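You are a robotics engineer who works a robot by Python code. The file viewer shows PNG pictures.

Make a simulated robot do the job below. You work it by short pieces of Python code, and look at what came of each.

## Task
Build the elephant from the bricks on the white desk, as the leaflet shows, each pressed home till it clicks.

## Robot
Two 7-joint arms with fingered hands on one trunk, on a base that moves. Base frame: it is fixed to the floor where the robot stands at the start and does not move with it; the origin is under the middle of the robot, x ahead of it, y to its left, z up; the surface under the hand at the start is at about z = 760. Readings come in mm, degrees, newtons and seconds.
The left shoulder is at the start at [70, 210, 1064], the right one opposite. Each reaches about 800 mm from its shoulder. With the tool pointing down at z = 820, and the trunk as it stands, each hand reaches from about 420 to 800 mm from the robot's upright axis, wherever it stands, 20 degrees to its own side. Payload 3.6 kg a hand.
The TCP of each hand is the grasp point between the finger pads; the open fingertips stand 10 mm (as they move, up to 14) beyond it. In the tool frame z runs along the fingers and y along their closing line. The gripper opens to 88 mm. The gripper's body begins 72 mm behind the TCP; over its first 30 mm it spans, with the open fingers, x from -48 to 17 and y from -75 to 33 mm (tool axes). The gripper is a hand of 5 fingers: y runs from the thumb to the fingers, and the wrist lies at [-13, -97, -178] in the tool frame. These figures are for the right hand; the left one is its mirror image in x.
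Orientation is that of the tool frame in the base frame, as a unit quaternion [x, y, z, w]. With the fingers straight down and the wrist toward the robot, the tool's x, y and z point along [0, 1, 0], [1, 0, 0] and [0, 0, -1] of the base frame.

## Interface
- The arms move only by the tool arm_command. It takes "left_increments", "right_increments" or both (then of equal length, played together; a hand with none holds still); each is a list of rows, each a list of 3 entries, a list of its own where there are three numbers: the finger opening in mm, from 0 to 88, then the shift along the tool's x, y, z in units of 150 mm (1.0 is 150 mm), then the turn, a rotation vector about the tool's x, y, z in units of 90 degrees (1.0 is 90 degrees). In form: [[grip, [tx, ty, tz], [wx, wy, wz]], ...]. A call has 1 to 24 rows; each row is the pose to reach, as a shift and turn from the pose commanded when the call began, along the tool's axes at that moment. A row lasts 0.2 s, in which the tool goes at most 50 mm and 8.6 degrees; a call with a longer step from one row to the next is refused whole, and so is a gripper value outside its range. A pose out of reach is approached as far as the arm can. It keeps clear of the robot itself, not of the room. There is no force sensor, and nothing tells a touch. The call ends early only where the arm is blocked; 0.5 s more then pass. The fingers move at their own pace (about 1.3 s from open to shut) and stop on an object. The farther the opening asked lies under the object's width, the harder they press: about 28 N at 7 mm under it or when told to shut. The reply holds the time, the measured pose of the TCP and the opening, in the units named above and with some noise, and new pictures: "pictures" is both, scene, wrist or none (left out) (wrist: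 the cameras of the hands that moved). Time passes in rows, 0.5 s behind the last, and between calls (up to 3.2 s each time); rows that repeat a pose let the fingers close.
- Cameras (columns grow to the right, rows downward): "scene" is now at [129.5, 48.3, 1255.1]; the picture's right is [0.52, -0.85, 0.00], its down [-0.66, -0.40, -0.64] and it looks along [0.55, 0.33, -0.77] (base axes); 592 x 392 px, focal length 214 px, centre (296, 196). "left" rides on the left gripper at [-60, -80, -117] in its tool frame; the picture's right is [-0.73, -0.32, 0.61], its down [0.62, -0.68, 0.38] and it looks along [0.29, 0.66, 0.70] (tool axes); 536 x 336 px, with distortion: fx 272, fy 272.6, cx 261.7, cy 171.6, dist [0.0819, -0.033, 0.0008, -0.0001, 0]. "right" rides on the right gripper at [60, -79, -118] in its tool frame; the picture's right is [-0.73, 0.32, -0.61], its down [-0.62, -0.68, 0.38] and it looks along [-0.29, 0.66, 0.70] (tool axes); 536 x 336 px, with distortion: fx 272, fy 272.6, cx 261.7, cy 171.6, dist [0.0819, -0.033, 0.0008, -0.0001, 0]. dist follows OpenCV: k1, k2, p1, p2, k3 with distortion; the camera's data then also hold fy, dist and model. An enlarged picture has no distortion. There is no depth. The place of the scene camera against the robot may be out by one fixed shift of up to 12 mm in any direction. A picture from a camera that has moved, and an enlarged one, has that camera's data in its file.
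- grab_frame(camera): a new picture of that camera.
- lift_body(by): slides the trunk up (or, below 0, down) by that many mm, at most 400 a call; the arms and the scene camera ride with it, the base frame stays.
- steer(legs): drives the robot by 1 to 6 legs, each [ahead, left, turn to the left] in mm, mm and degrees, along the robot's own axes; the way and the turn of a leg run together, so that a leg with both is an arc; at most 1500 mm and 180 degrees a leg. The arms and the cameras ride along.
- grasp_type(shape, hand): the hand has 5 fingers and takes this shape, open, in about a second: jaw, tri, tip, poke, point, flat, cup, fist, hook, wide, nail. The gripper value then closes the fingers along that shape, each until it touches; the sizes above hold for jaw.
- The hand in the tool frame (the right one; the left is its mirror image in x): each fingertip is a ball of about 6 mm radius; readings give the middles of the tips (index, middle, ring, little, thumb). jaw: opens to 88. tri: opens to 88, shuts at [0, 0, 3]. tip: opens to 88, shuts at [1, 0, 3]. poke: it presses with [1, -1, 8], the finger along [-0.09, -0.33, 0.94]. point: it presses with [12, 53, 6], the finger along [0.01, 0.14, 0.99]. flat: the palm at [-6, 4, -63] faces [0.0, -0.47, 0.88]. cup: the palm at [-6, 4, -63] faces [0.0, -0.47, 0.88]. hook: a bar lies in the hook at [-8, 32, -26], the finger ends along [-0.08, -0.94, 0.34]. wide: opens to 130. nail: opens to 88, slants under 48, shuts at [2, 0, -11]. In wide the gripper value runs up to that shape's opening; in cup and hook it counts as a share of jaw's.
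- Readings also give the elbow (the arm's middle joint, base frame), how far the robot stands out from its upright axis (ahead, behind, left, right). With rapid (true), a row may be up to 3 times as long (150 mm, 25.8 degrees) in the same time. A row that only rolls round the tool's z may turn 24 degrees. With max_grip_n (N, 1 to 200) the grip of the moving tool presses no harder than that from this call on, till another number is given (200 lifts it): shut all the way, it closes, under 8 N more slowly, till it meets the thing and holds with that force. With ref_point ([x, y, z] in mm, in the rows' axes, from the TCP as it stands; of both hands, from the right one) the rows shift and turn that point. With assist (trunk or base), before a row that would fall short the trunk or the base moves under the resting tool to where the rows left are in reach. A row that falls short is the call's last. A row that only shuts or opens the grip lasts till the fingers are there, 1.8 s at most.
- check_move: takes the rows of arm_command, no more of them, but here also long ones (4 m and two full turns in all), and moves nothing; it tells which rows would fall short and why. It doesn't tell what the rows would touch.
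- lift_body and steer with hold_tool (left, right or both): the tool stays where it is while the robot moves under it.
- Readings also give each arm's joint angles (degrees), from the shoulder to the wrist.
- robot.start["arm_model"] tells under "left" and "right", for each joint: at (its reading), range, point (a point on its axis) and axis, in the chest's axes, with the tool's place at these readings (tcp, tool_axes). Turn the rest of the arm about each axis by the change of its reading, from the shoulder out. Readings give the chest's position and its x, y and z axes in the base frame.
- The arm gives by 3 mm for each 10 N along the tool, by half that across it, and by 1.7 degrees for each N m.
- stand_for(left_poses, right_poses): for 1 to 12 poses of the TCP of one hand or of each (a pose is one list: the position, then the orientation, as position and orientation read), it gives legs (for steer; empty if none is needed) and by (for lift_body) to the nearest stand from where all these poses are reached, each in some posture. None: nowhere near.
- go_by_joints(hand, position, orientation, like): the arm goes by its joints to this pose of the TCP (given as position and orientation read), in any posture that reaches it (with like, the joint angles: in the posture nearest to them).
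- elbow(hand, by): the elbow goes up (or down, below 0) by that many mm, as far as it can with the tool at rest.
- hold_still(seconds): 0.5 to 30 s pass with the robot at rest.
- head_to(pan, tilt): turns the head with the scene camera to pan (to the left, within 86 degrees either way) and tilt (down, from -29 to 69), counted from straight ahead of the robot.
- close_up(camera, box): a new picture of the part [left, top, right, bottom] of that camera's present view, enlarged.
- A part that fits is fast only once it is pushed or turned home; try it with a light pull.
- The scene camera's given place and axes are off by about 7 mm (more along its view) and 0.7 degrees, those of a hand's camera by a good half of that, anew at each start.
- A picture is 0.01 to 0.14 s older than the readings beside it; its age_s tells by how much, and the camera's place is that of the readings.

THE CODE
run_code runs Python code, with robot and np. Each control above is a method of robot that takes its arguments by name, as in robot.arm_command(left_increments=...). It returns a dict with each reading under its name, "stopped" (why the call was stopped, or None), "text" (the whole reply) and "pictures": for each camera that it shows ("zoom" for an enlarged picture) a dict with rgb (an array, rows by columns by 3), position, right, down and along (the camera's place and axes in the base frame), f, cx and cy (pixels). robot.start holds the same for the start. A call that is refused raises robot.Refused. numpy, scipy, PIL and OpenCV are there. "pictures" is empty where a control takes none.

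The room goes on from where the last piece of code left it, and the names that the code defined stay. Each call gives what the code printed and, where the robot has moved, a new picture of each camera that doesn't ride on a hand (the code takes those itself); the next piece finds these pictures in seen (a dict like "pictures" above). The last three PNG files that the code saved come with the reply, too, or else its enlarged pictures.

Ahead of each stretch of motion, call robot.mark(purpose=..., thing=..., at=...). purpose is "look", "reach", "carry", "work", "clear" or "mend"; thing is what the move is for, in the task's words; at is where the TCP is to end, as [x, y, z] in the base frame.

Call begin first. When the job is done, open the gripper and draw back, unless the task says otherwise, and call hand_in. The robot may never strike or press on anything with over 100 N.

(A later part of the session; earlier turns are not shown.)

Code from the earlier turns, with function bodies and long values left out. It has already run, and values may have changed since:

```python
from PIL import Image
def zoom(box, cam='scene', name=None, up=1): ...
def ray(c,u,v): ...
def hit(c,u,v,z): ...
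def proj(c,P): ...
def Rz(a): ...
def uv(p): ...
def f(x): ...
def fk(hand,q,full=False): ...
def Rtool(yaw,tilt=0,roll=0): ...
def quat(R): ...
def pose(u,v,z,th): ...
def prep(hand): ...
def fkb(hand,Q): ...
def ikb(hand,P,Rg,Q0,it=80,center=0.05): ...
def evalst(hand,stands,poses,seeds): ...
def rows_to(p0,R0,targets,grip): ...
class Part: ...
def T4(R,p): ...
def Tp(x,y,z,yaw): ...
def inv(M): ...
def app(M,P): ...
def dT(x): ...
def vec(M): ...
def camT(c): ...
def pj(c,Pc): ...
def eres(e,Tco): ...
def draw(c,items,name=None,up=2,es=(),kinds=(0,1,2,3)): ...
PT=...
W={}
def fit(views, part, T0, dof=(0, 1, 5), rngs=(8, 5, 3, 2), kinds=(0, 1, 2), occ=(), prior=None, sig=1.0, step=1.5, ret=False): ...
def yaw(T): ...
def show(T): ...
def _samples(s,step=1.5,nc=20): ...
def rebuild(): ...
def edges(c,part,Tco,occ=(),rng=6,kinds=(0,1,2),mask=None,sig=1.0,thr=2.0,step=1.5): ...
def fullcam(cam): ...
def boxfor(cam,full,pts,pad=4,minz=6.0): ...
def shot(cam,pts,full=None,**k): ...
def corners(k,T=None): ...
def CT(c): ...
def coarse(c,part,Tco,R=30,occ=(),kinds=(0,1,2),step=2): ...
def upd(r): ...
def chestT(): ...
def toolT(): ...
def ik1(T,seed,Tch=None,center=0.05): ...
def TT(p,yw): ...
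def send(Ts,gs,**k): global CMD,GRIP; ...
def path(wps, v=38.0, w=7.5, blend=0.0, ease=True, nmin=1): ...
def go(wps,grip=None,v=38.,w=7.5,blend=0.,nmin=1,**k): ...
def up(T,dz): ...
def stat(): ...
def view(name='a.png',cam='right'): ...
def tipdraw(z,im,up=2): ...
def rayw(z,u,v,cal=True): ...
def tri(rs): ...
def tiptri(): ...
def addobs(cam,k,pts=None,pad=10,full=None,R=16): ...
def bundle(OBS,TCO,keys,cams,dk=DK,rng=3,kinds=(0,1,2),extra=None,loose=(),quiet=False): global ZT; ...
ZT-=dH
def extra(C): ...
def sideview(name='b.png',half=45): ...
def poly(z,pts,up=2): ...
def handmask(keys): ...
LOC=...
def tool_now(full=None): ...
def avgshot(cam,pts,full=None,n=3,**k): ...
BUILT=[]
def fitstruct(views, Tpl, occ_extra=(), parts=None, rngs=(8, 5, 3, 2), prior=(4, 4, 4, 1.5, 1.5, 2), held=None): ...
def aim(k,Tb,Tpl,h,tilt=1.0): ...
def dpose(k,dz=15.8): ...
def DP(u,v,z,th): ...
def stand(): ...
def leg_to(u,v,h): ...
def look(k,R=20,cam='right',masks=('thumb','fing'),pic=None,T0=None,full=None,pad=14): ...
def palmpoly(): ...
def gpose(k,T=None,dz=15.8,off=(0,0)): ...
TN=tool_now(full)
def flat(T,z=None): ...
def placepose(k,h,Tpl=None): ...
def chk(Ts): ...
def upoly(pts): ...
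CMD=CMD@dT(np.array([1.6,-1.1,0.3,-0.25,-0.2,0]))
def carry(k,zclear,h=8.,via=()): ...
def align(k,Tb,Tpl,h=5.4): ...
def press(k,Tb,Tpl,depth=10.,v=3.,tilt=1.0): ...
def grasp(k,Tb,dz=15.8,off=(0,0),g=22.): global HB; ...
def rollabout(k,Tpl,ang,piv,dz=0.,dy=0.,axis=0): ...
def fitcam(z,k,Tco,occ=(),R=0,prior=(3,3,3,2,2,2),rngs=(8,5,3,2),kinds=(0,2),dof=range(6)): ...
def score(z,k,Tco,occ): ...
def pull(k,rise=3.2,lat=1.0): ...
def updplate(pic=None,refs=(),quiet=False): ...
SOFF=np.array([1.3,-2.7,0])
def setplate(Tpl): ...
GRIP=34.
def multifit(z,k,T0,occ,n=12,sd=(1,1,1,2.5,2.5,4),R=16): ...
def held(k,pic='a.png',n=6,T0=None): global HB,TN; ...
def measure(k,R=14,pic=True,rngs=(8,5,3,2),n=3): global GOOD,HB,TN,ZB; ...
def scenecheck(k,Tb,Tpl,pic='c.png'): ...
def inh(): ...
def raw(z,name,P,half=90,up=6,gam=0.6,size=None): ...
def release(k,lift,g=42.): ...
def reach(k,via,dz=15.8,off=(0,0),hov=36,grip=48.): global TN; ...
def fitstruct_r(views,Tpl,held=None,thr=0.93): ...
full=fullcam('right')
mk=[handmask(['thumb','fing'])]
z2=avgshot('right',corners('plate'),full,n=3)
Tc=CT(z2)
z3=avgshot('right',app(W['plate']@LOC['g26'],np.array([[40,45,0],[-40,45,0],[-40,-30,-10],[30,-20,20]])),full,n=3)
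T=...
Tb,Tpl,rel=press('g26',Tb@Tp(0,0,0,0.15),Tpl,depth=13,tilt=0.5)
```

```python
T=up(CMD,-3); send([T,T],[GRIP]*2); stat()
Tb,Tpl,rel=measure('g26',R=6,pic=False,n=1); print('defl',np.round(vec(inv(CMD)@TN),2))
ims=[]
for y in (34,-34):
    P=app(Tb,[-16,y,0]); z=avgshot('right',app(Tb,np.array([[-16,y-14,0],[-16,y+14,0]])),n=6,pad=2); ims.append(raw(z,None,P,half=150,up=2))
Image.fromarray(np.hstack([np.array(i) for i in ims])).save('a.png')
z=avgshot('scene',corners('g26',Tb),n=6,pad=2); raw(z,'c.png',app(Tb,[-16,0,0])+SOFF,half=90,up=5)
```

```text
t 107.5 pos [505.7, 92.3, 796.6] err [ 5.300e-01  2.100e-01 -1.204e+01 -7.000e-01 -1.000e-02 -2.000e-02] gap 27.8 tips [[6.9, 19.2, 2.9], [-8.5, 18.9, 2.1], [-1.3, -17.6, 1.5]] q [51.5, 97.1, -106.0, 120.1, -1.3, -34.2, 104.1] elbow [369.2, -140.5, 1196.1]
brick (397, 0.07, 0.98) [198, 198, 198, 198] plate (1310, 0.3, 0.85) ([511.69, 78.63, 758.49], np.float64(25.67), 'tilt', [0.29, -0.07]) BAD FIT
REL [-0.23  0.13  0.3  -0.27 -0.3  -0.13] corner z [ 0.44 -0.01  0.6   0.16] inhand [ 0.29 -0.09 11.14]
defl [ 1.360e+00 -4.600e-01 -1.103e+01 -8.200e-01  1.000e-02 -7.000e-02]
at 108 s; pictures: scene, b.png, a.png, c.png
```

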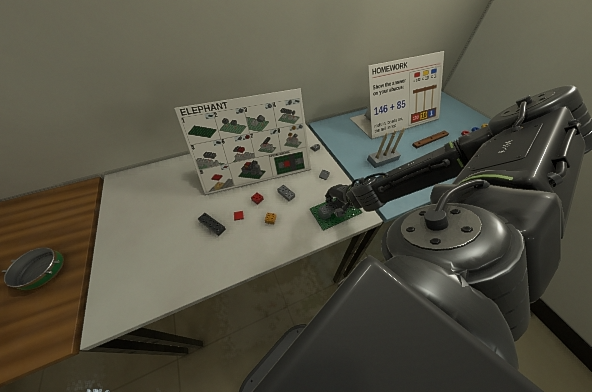

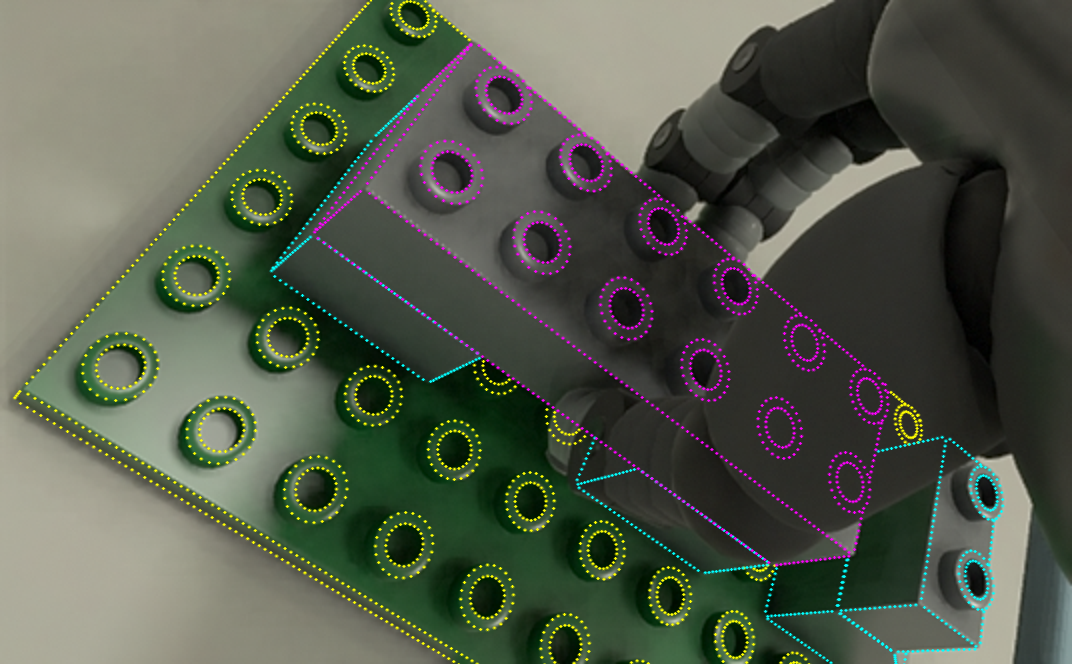

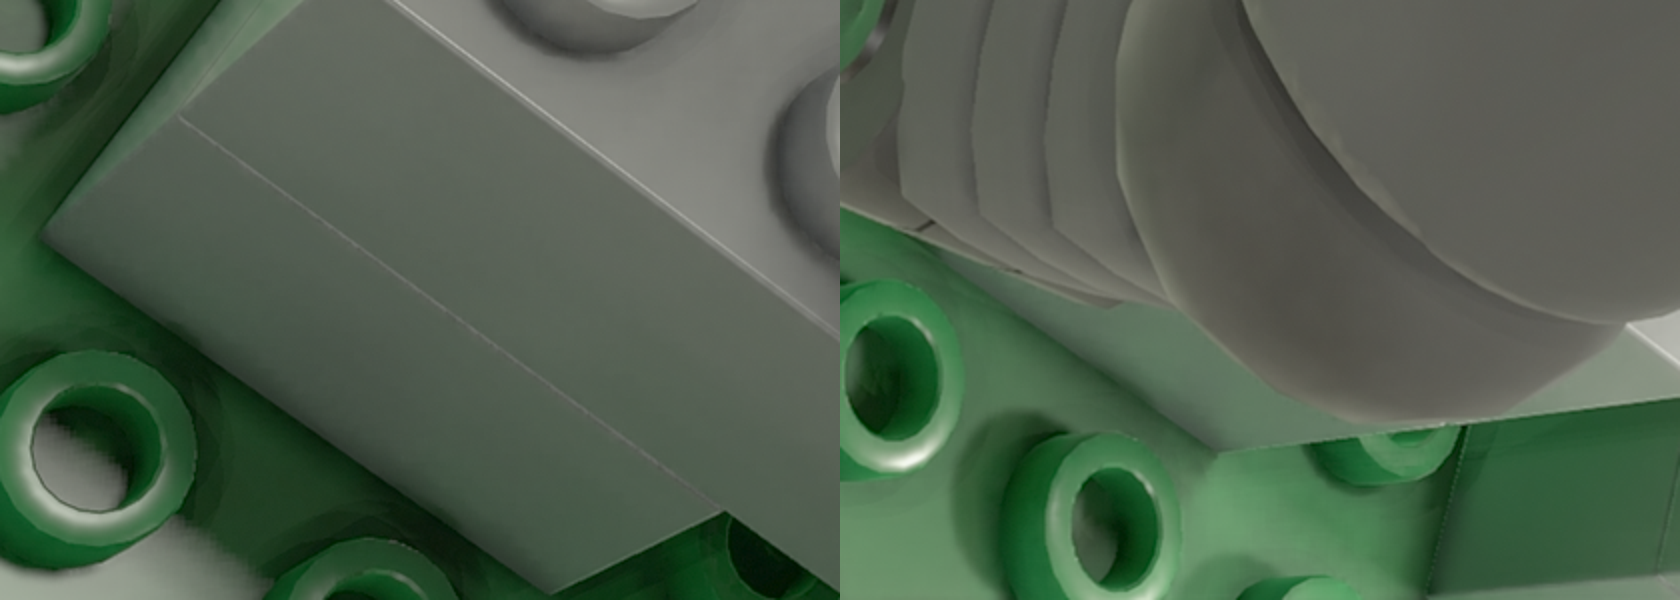

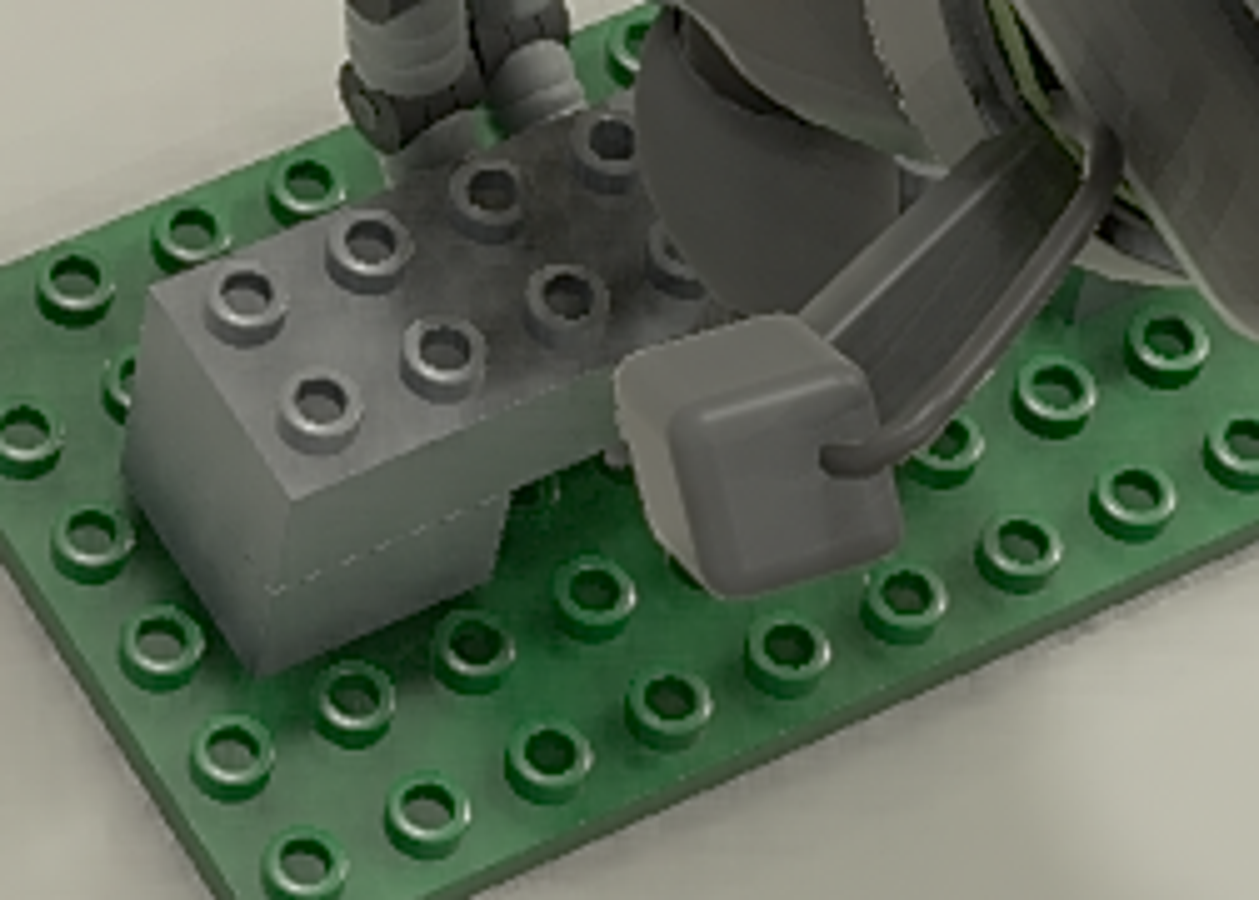

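```python
Tb,Tpl,rel,lift=pull('g26',rise=4.0)
if abs(rel[2])<0.7 and lift>0.5:
    release('g26',lift,g=44.)
    W['plate']=flat(Tpl,ZT)
    Tb=reach('g24',[up(CMD,42)])
    Tpl=updplate('b.png')
    z=avgshot('scene',app(Tpl,[[0,80,0],[0,-80,40]]),n=8,pad=2); raw(z,'c.png',app(Tpl,[-16,-5,22]),half=100,up=5)
```

```text
brick (405, 0.11, 0.97) [196, 196, 195, 195, 195, 195] plate (1358, 0.29, 0.85) ([511.63, 79.02, 760.77], np.float64(25.75), 'tilt', [0.94, 0.34]) BAD FIT
REL [-0.11  0.12  0.38 -0.28 -0.75 -0.09] corner z [ 0.41 -0.05  0.82  0.36] inhand [ 1.06 -0.17 13.96]
plate lifted under the brick by 1.08 defl [-0.38  0.71 -1.15 -0.32  0.06 -0.03]
t 115.2 pos [588.3, 252.4, 812.9] err [ 0.95 -0.37 -1.39 -0.13 -0.3   0.2 ] gap 47.1 tips [[7.9, 28.6, 3.0], [-6.7, 28.9, 3.6], [-0.9, -30.5, 3.2]] q [48.2, 55.9, -59.8, 57.9, 112.4, -77.4, -101.2] elbow [438.9, 23.9, 1081.2]
TN [ 1.65 -0.5  -0.15 -0.38 -0.22  0.16]
look g24 (404, 0.05, 0.98) ([588.95, 253.01, 759.3], np.float64(133.61), 'tilt', [-0.09, -0.03]) d [ 0.22 -0.32 -0.41]
plate by scene (6, -2) ([513.3, 75.67, 759.2], np.float64(25.67), 'tilt', [0.01, -0.04]) (1716, 0.19, 0.97)
at 115 s; pictures: scene, a.png, b.png, c.png
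```

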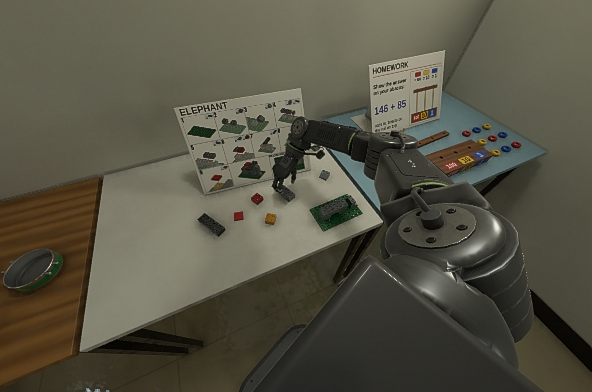

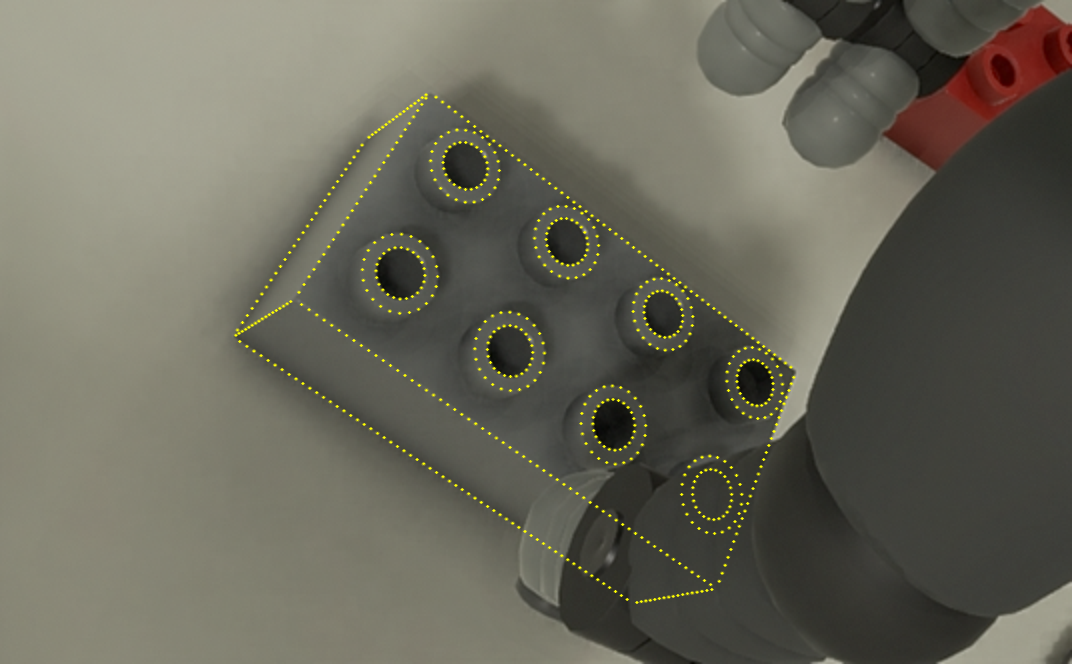

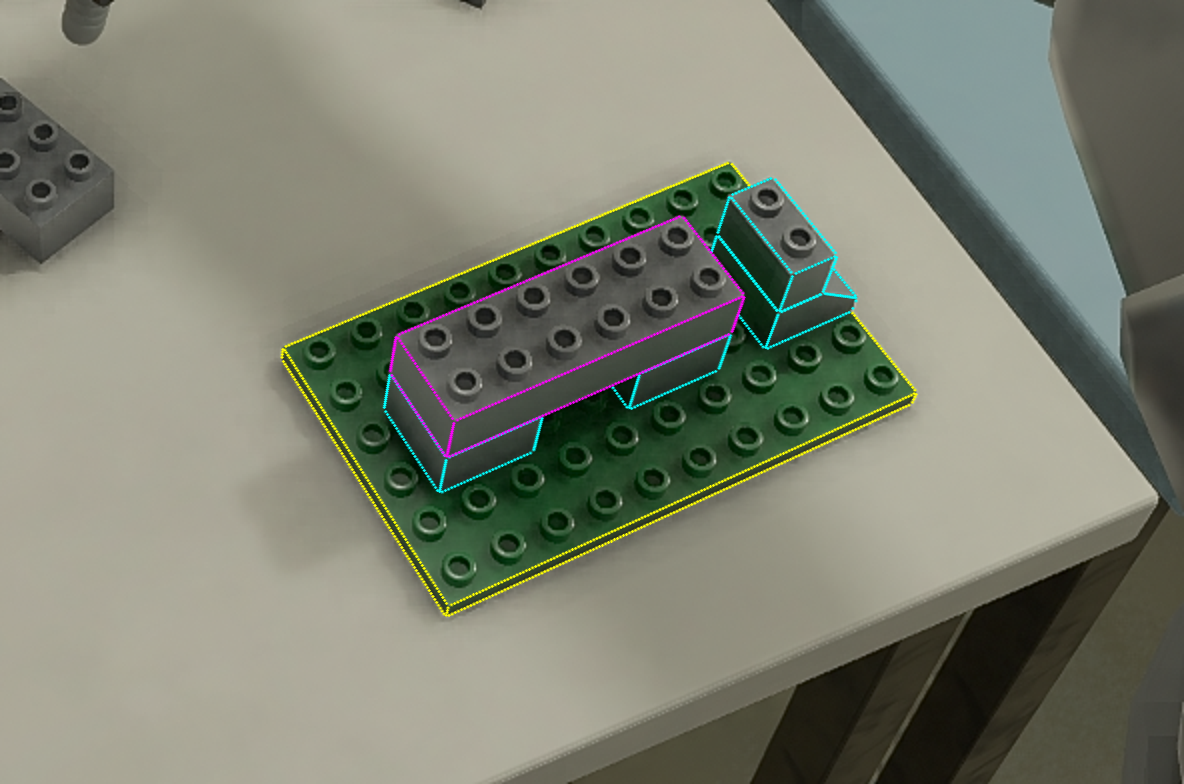

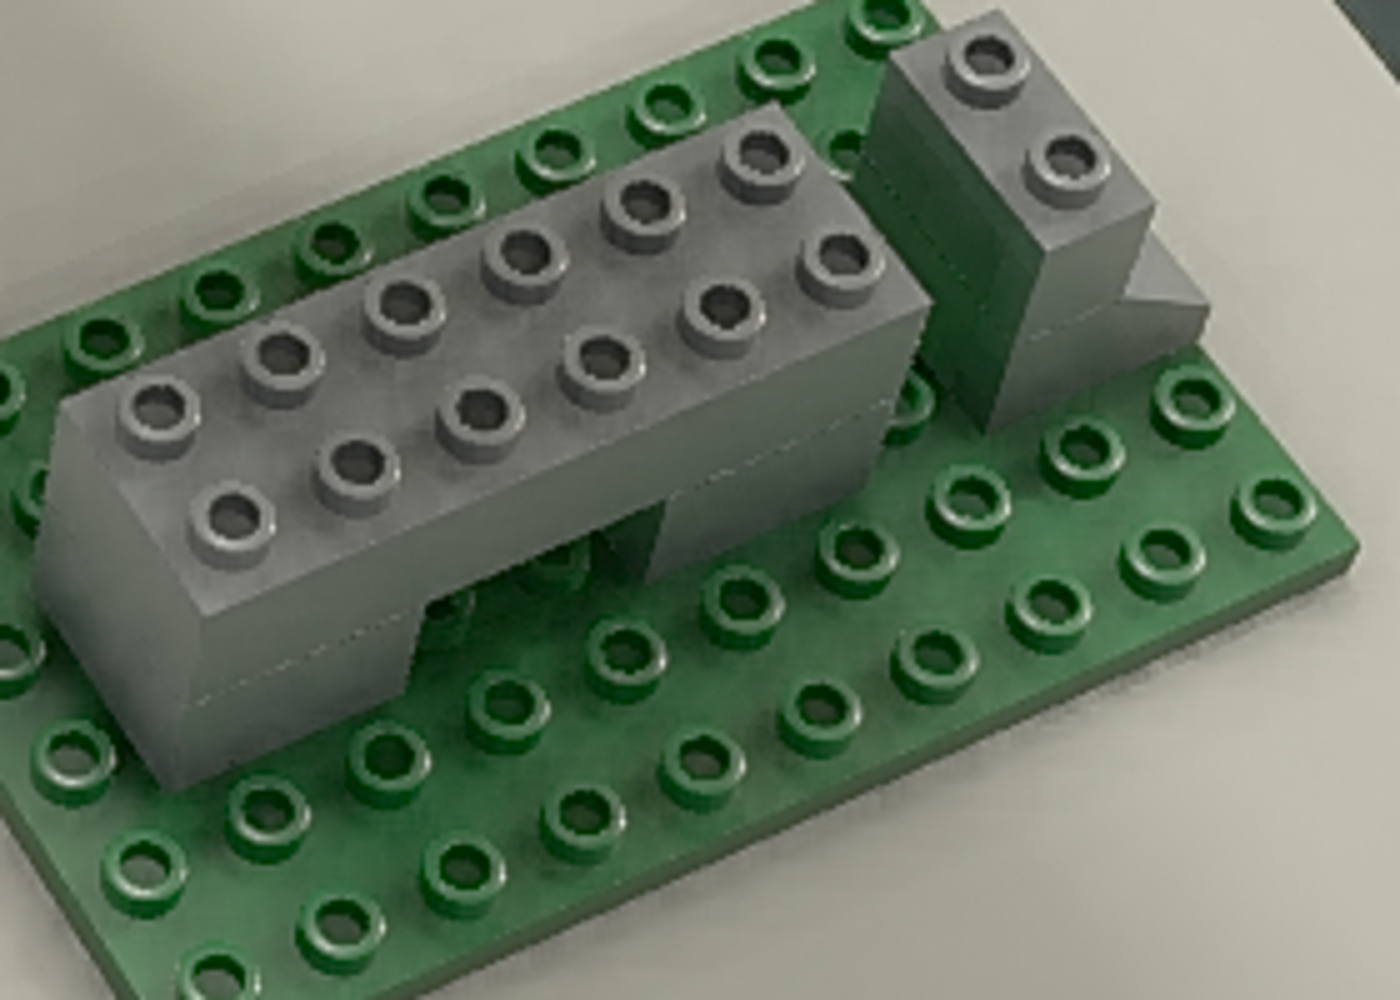

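```python
setplate(Tpl)
G=grasp('g24',Tb,dz=16.5,off=(0,2.0),g=22.)
held('g24',pic=None,n=3)
Tb,Tpl,rel=carry('g24',66,h=8)
```

```text
t 118.0 pos [588.0, 252.9, 774.8] err [ 0.41  0.08  0.85 -0.13 -0.3   0.17] gap 23.6 tips [[6.5, 18.4, 3.1], [-7.2, 19.0, 2.9], [-0.9, -19.5, 2.2]] q [49.3, 52.1, -66.3, 49.9, 116.3, -74.3, -107.4] elbow [440.0, 42.7, 1073.3]
multi [123, 123, 123]
held (314, 0.16, 0.96) [-1.97 -1.38 15.26] rot [ 0.96 -0.15 -1.32]
t 122.4 pos [526.1, 51.8, 829.9] err [ 0.05  0.07 -2.1   0.28  0.28 -0.4 ] gap 25.4 tips [[8.1, 18.0, 3.1], [-7.3, 18.5, 3.8], [0.1, -20.8, 2.5]] q [72.1, 108.7, -117.8, 120.1, 16.1, -27.2, 81.1] elbow [317.3, -176.1, 1202.9]
brick (315, 0.02, 0.98) [128, 128, 128, 128] plate (1939, 0.22, 0.94) ([511.45, 78.12, 760.01], np.float64(25.58), 'tilt', [-0.06, 0.18]) 
REL [ 0.95 -0.71  8.82  0.49 -0.35  0.28] corner z [8.45 9.   8.64 9.19] inhand [-1.88 -1.8  15.59]
TN [-0.65  0.8  -1.55  0.15  0.19 -0.35]
at 122 s; pictures: scene, a.png, b.png
```

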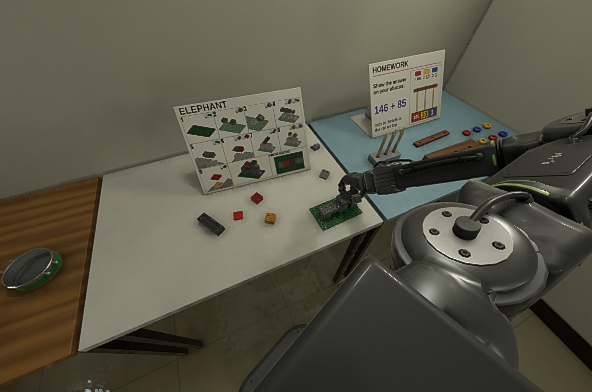

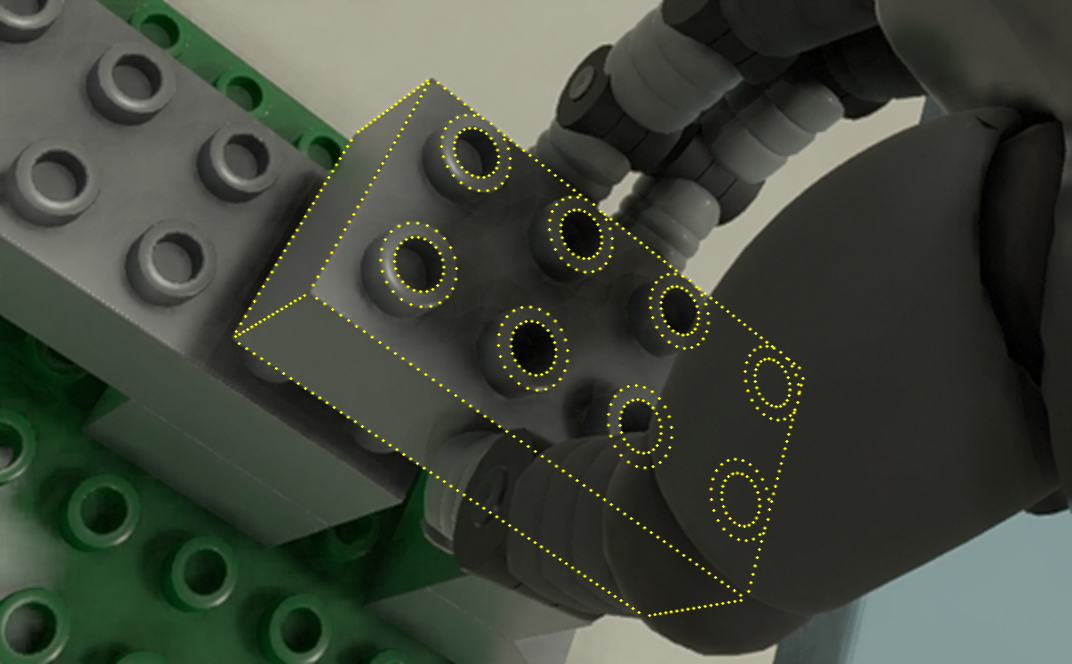

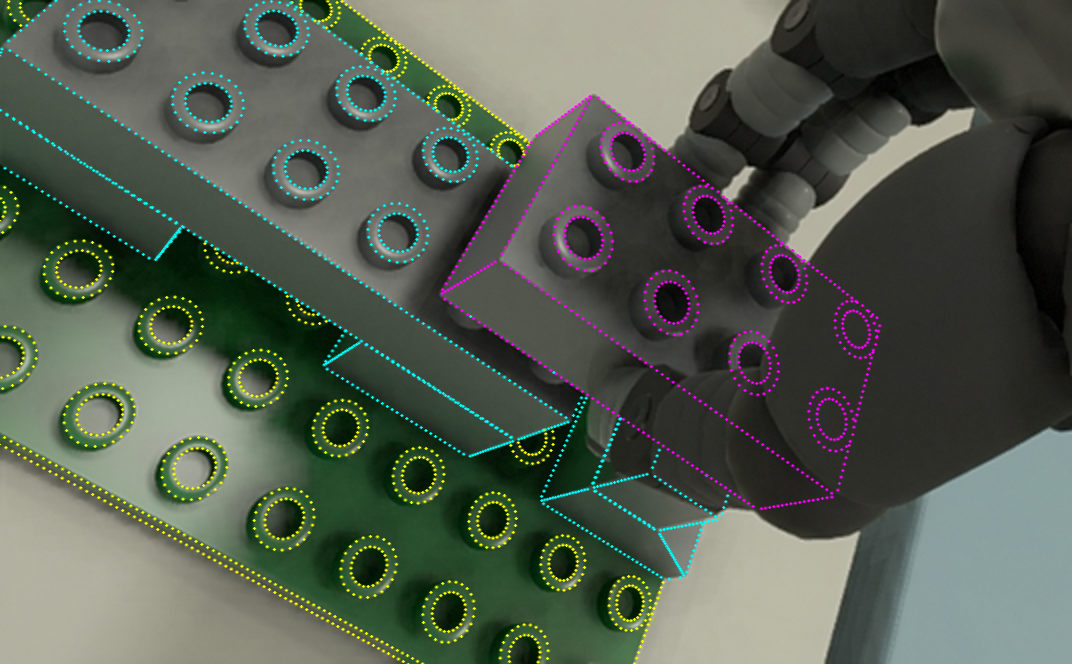

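```python
Tb,Tpl,rel=align('g24',Tb,Tpl)
if GOOD and np.abs(rel[:2]).max()<1.0 and abs(rel[5])<1.6:
    Tb,Tpl,rel=press('g24',Tb,Tpl,depth=13,tilt=0.7)
    ims=[]
    for y in (16,-22):
        P=app(Tb,[-16,y,0]); z=avgshot('right',app(Tb,np.array([[-16,y-14,0],[-16,y+14,0]])),n=6,pad=2); ims.append(raw(z,None,P,half=150,up=2))
    Image.fromarray(np.hstack([np.array(i) for i in ims])).save('c.png')
```

```text
brick (319, 0.02, 0.99) [133, 133, 133, 133, 133, 35] plate (1883, 0.2, 0.94) ([511.01, 77.7, 759.02], np.float64(25.51), 'tilt', [-0.03, 0.2]) 
REL [ 0.2  -0.66  5.01  0.   -0.07 -0.22] corner z [4.99 5.   5.03 5.04] inhand [-1.89 -1.82 15.53]
TN [-1.51  0.44 -0.13  0.1   0.27 -0.09]
t 125.1 pos [523.4, 53.7, 815.9] err [ 1.38 -0.46 -9.58 -0.54  0.1  -0.1 ] gap 26.8 tips [[7.2, 18.6, 3.1], [-7.8, 17.5, 2.6], [-0.7, -19.8, 2.1]] q [74.6, 106.5, -122.4, 118.6, 10.9, -28.2, 86.1] elbow [324.4, -173.5, 1196.9]
brick (306, 0.02, 0.99) [127, 127, 127, 127, 126, 126] plate (1759, 0.19, 0.96) ([510.56, 77.81, 758.87], np.float64(25.55), 'tilt', [-0.17, 0.09]) 
REL [ 0.43 -0.03 -0.4  -0.05 -0.3   0.06] corner z [-0.46 -0.51 -0.29 -0.35] inhand [-3.43 -1.21 12.26]
defl [ 0.21 -0.25 -9.29 -0.56  0.1   0.07]
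at 125 s; pictures: scene, a.png, b.png, c.png
```

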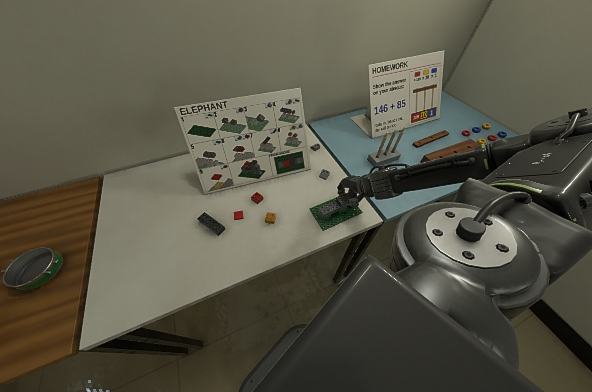

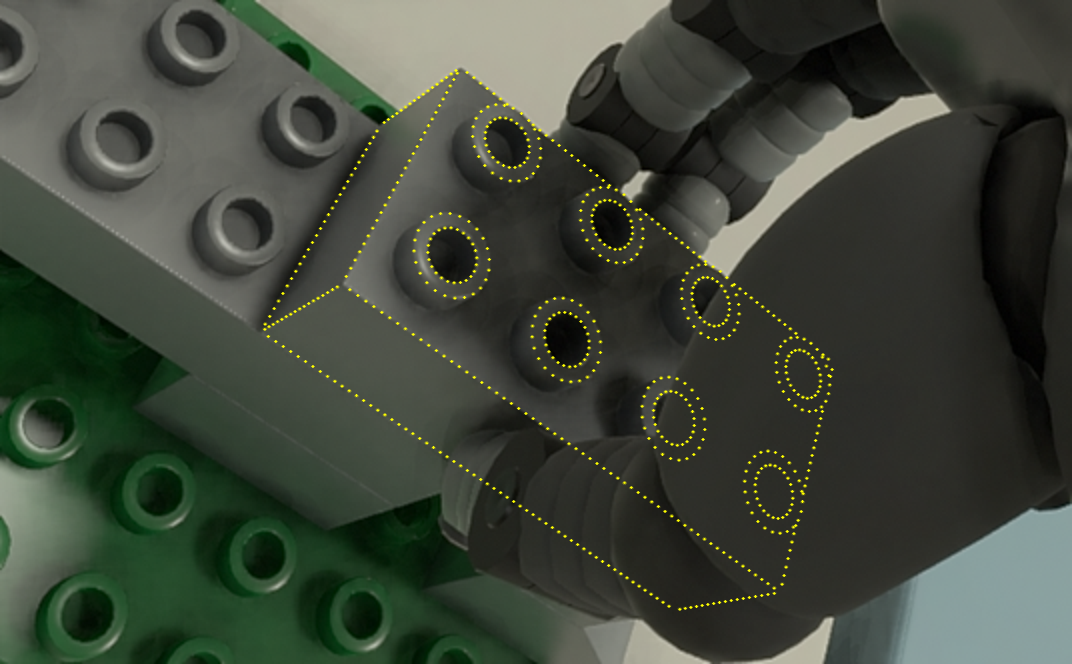

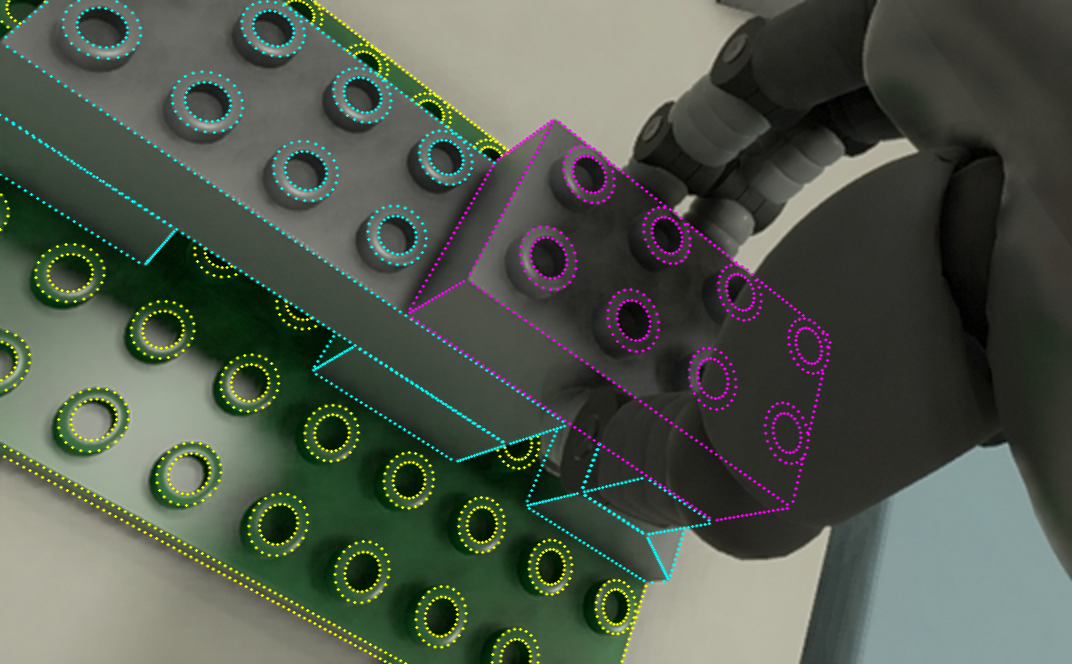

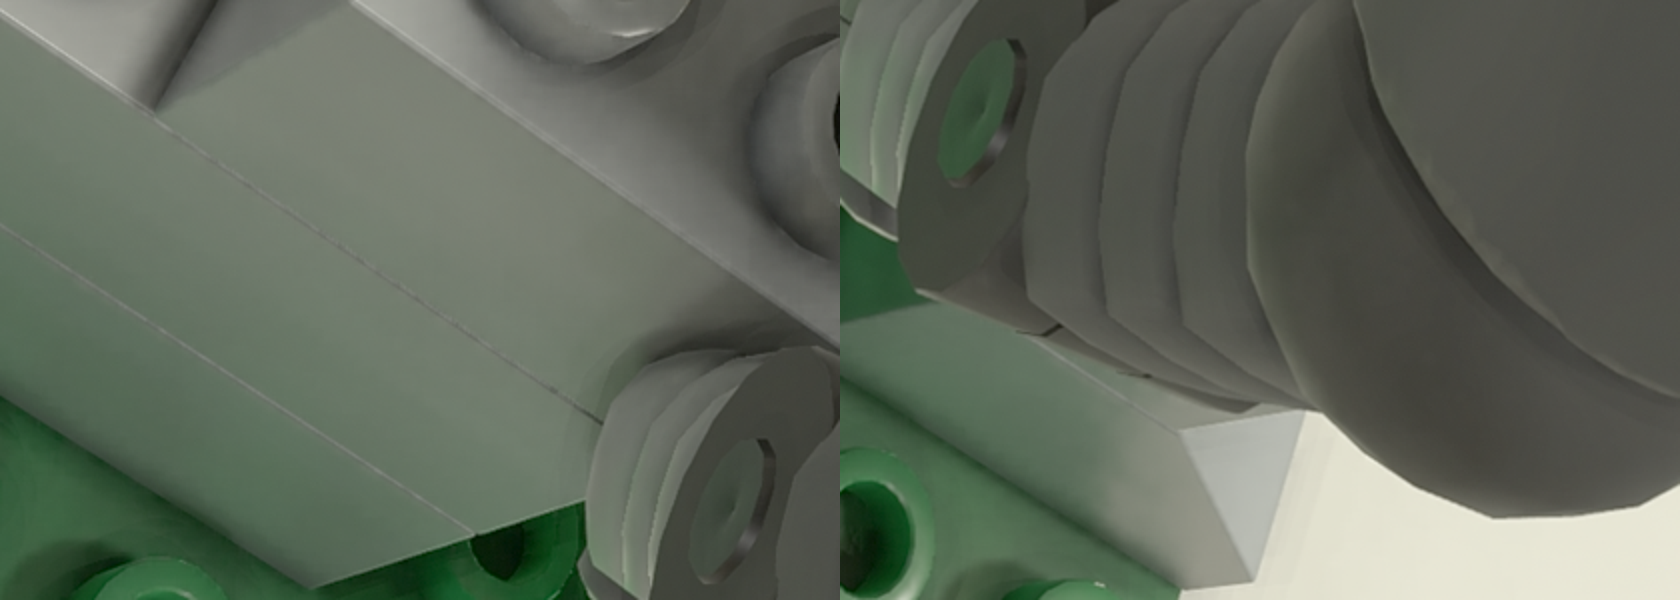

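```python
Tb,Tpl,rel,lift=pull('g24',rise=4.0)
if abs(rel[2])<0.7 and lift>0.5:
    release('g24',lift,g=44.)
    W['plate']=flat(Tpl,ZT)
    Tb=reach('red',[up(CMD,40),DP(590,20,850,15)])
    Tpl=updplate('b.png')
    z=avgshot('scene',app(Tpl,[[0,80,0],[0,-80,60]]),n=8,pad=2); raw(z,'c.png',app(Tpl,[-16,-5,35]),half=100,up=5)
```

```text
brick (309, 0.01, 0.99) [131, 131, 131, 131, 131, 131] plate (1791, 0.19, 0.95) ([510.12, 76.96, 758.93], np.float64(25.08), 'tilt', [0.07, 0.55]) 
REL [ 0.16  0.04 -0.13 -0.14 -0.16 -0.02] corner z [-0.1  -0.25 -0.01 -0.17] inhand [-2.88 -1.84 14.63]
plate lifted under the brick by -0.52 defl [-0.86 -0.23  1.12  0.02  0.29  0.11]
at 127 s; pictures: scene, a.png, b.png
```

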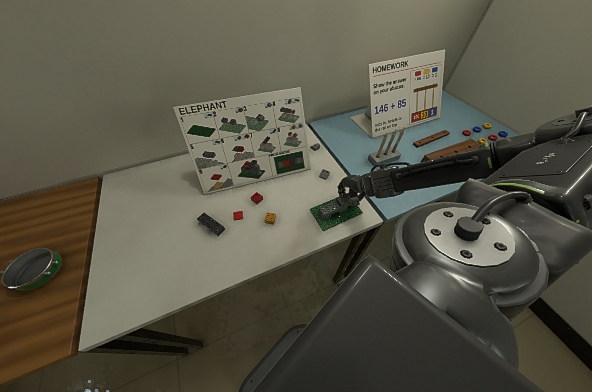

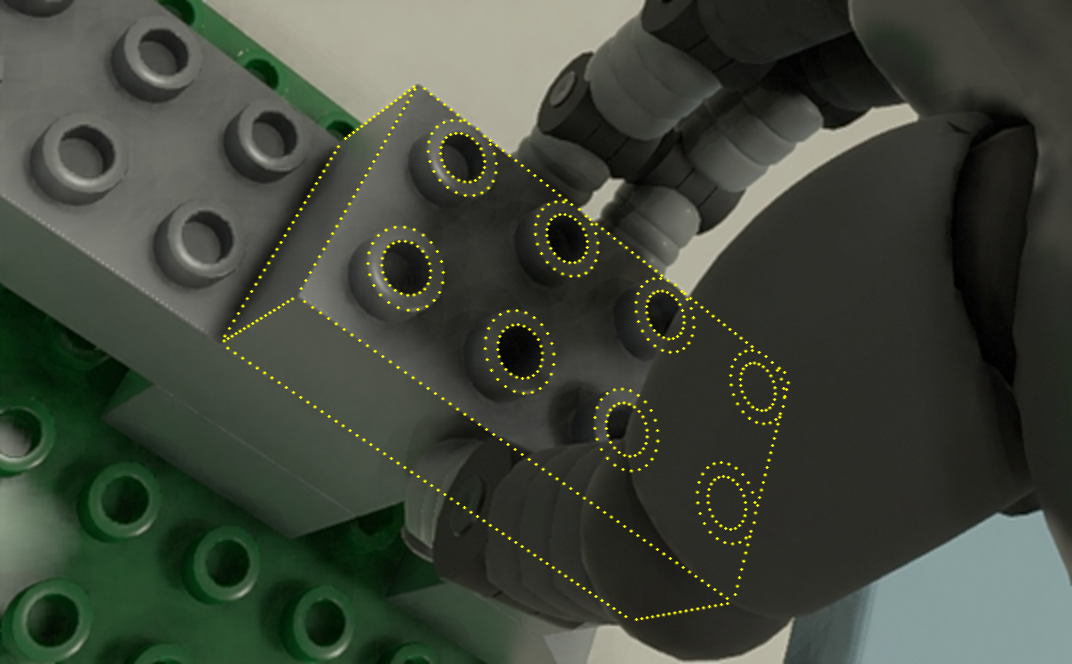

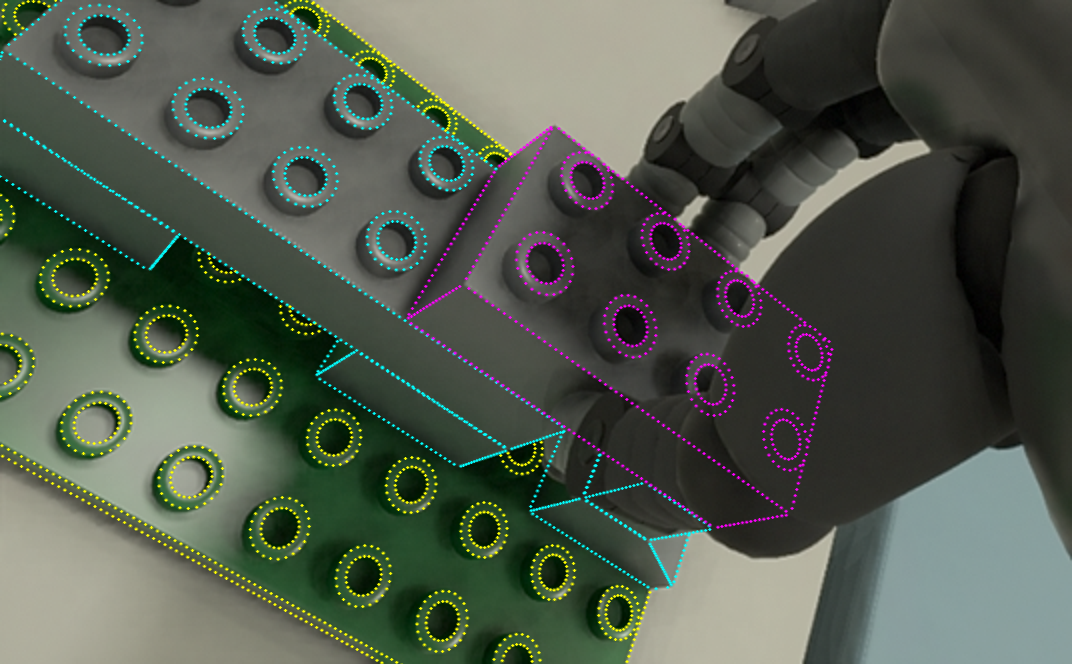

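```python
go([up(CMD,2.2)],v=6)
Tb,Tpl,rel=measure('g24',R=6,pic=False,n=1); lift=(Tpl@LOC['g24'])[2,3]-(ZT+LOC['g24'][2,3]); print(lift)
if abs(rel[2])<0.7 and lift>0.5:
    release('g24',lift,g=44.)
    W['plate']=flat(Tpl,ZT)
    Tb=reach('red',[up(CMD,40),DP(590,20,850,15)])
    Tpl=updplate('b.png')
    z=avgshot('scene',app(Tpl,[[0,80,0],[0,-80,60]]),n=8,pad=2); raw(z,'c.png',app(Tpl,[-16,-5,35]),half=100,up=5)
```

```text
brick (315, 0.01, 0.99) [131, 131, 131, 131] plate (1795, 0.2, 0.95) ([510.2, 75.88, 760.58], np.float64(25.64), 'tilt', [-0.66, 1.77]) 
REL [ 0.07  0.1  -0.06 -0.05 -0.14 -0.06] corner z [-0.07 -0.13  0.01 -0.05] inhand [-2.94 -1.45 14.56]
1.9059022481555985
t 132.6 pos [563.5, 356.6, 811.5] err [-0.42 -1.05  0.01  0.03 -0.25 -0.08] gap 48.3 tips [[7.6, 29.6, 4.9], [-7.7, 30.5, 3.6], [-0.3, -31.3, 2.5]] q [73.4, 59.6, -106.3, 95.6, 40.1, -34.6, 60.4] elbow [459.7, 29.3, 1138.8]
TN [ 0.05 -0.82  0.58 -0.05 -0.25 -0.04]
look red (325, 0.02, 0.99) ([564.22, 357.33, 759.94], np.float64(50.31), 'tilt', [0.06, 0.04]) d [ 0.37 -0.36  0.23]
plate by scene (2, -2) ([512.02, 74.87, 759.16], np.float64(26.05), 'tilt', [0.02, 0.01]) (1678, 0.15, 0.99)
at 133 s; pictures: scene, a.png, b.png, c.png
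```

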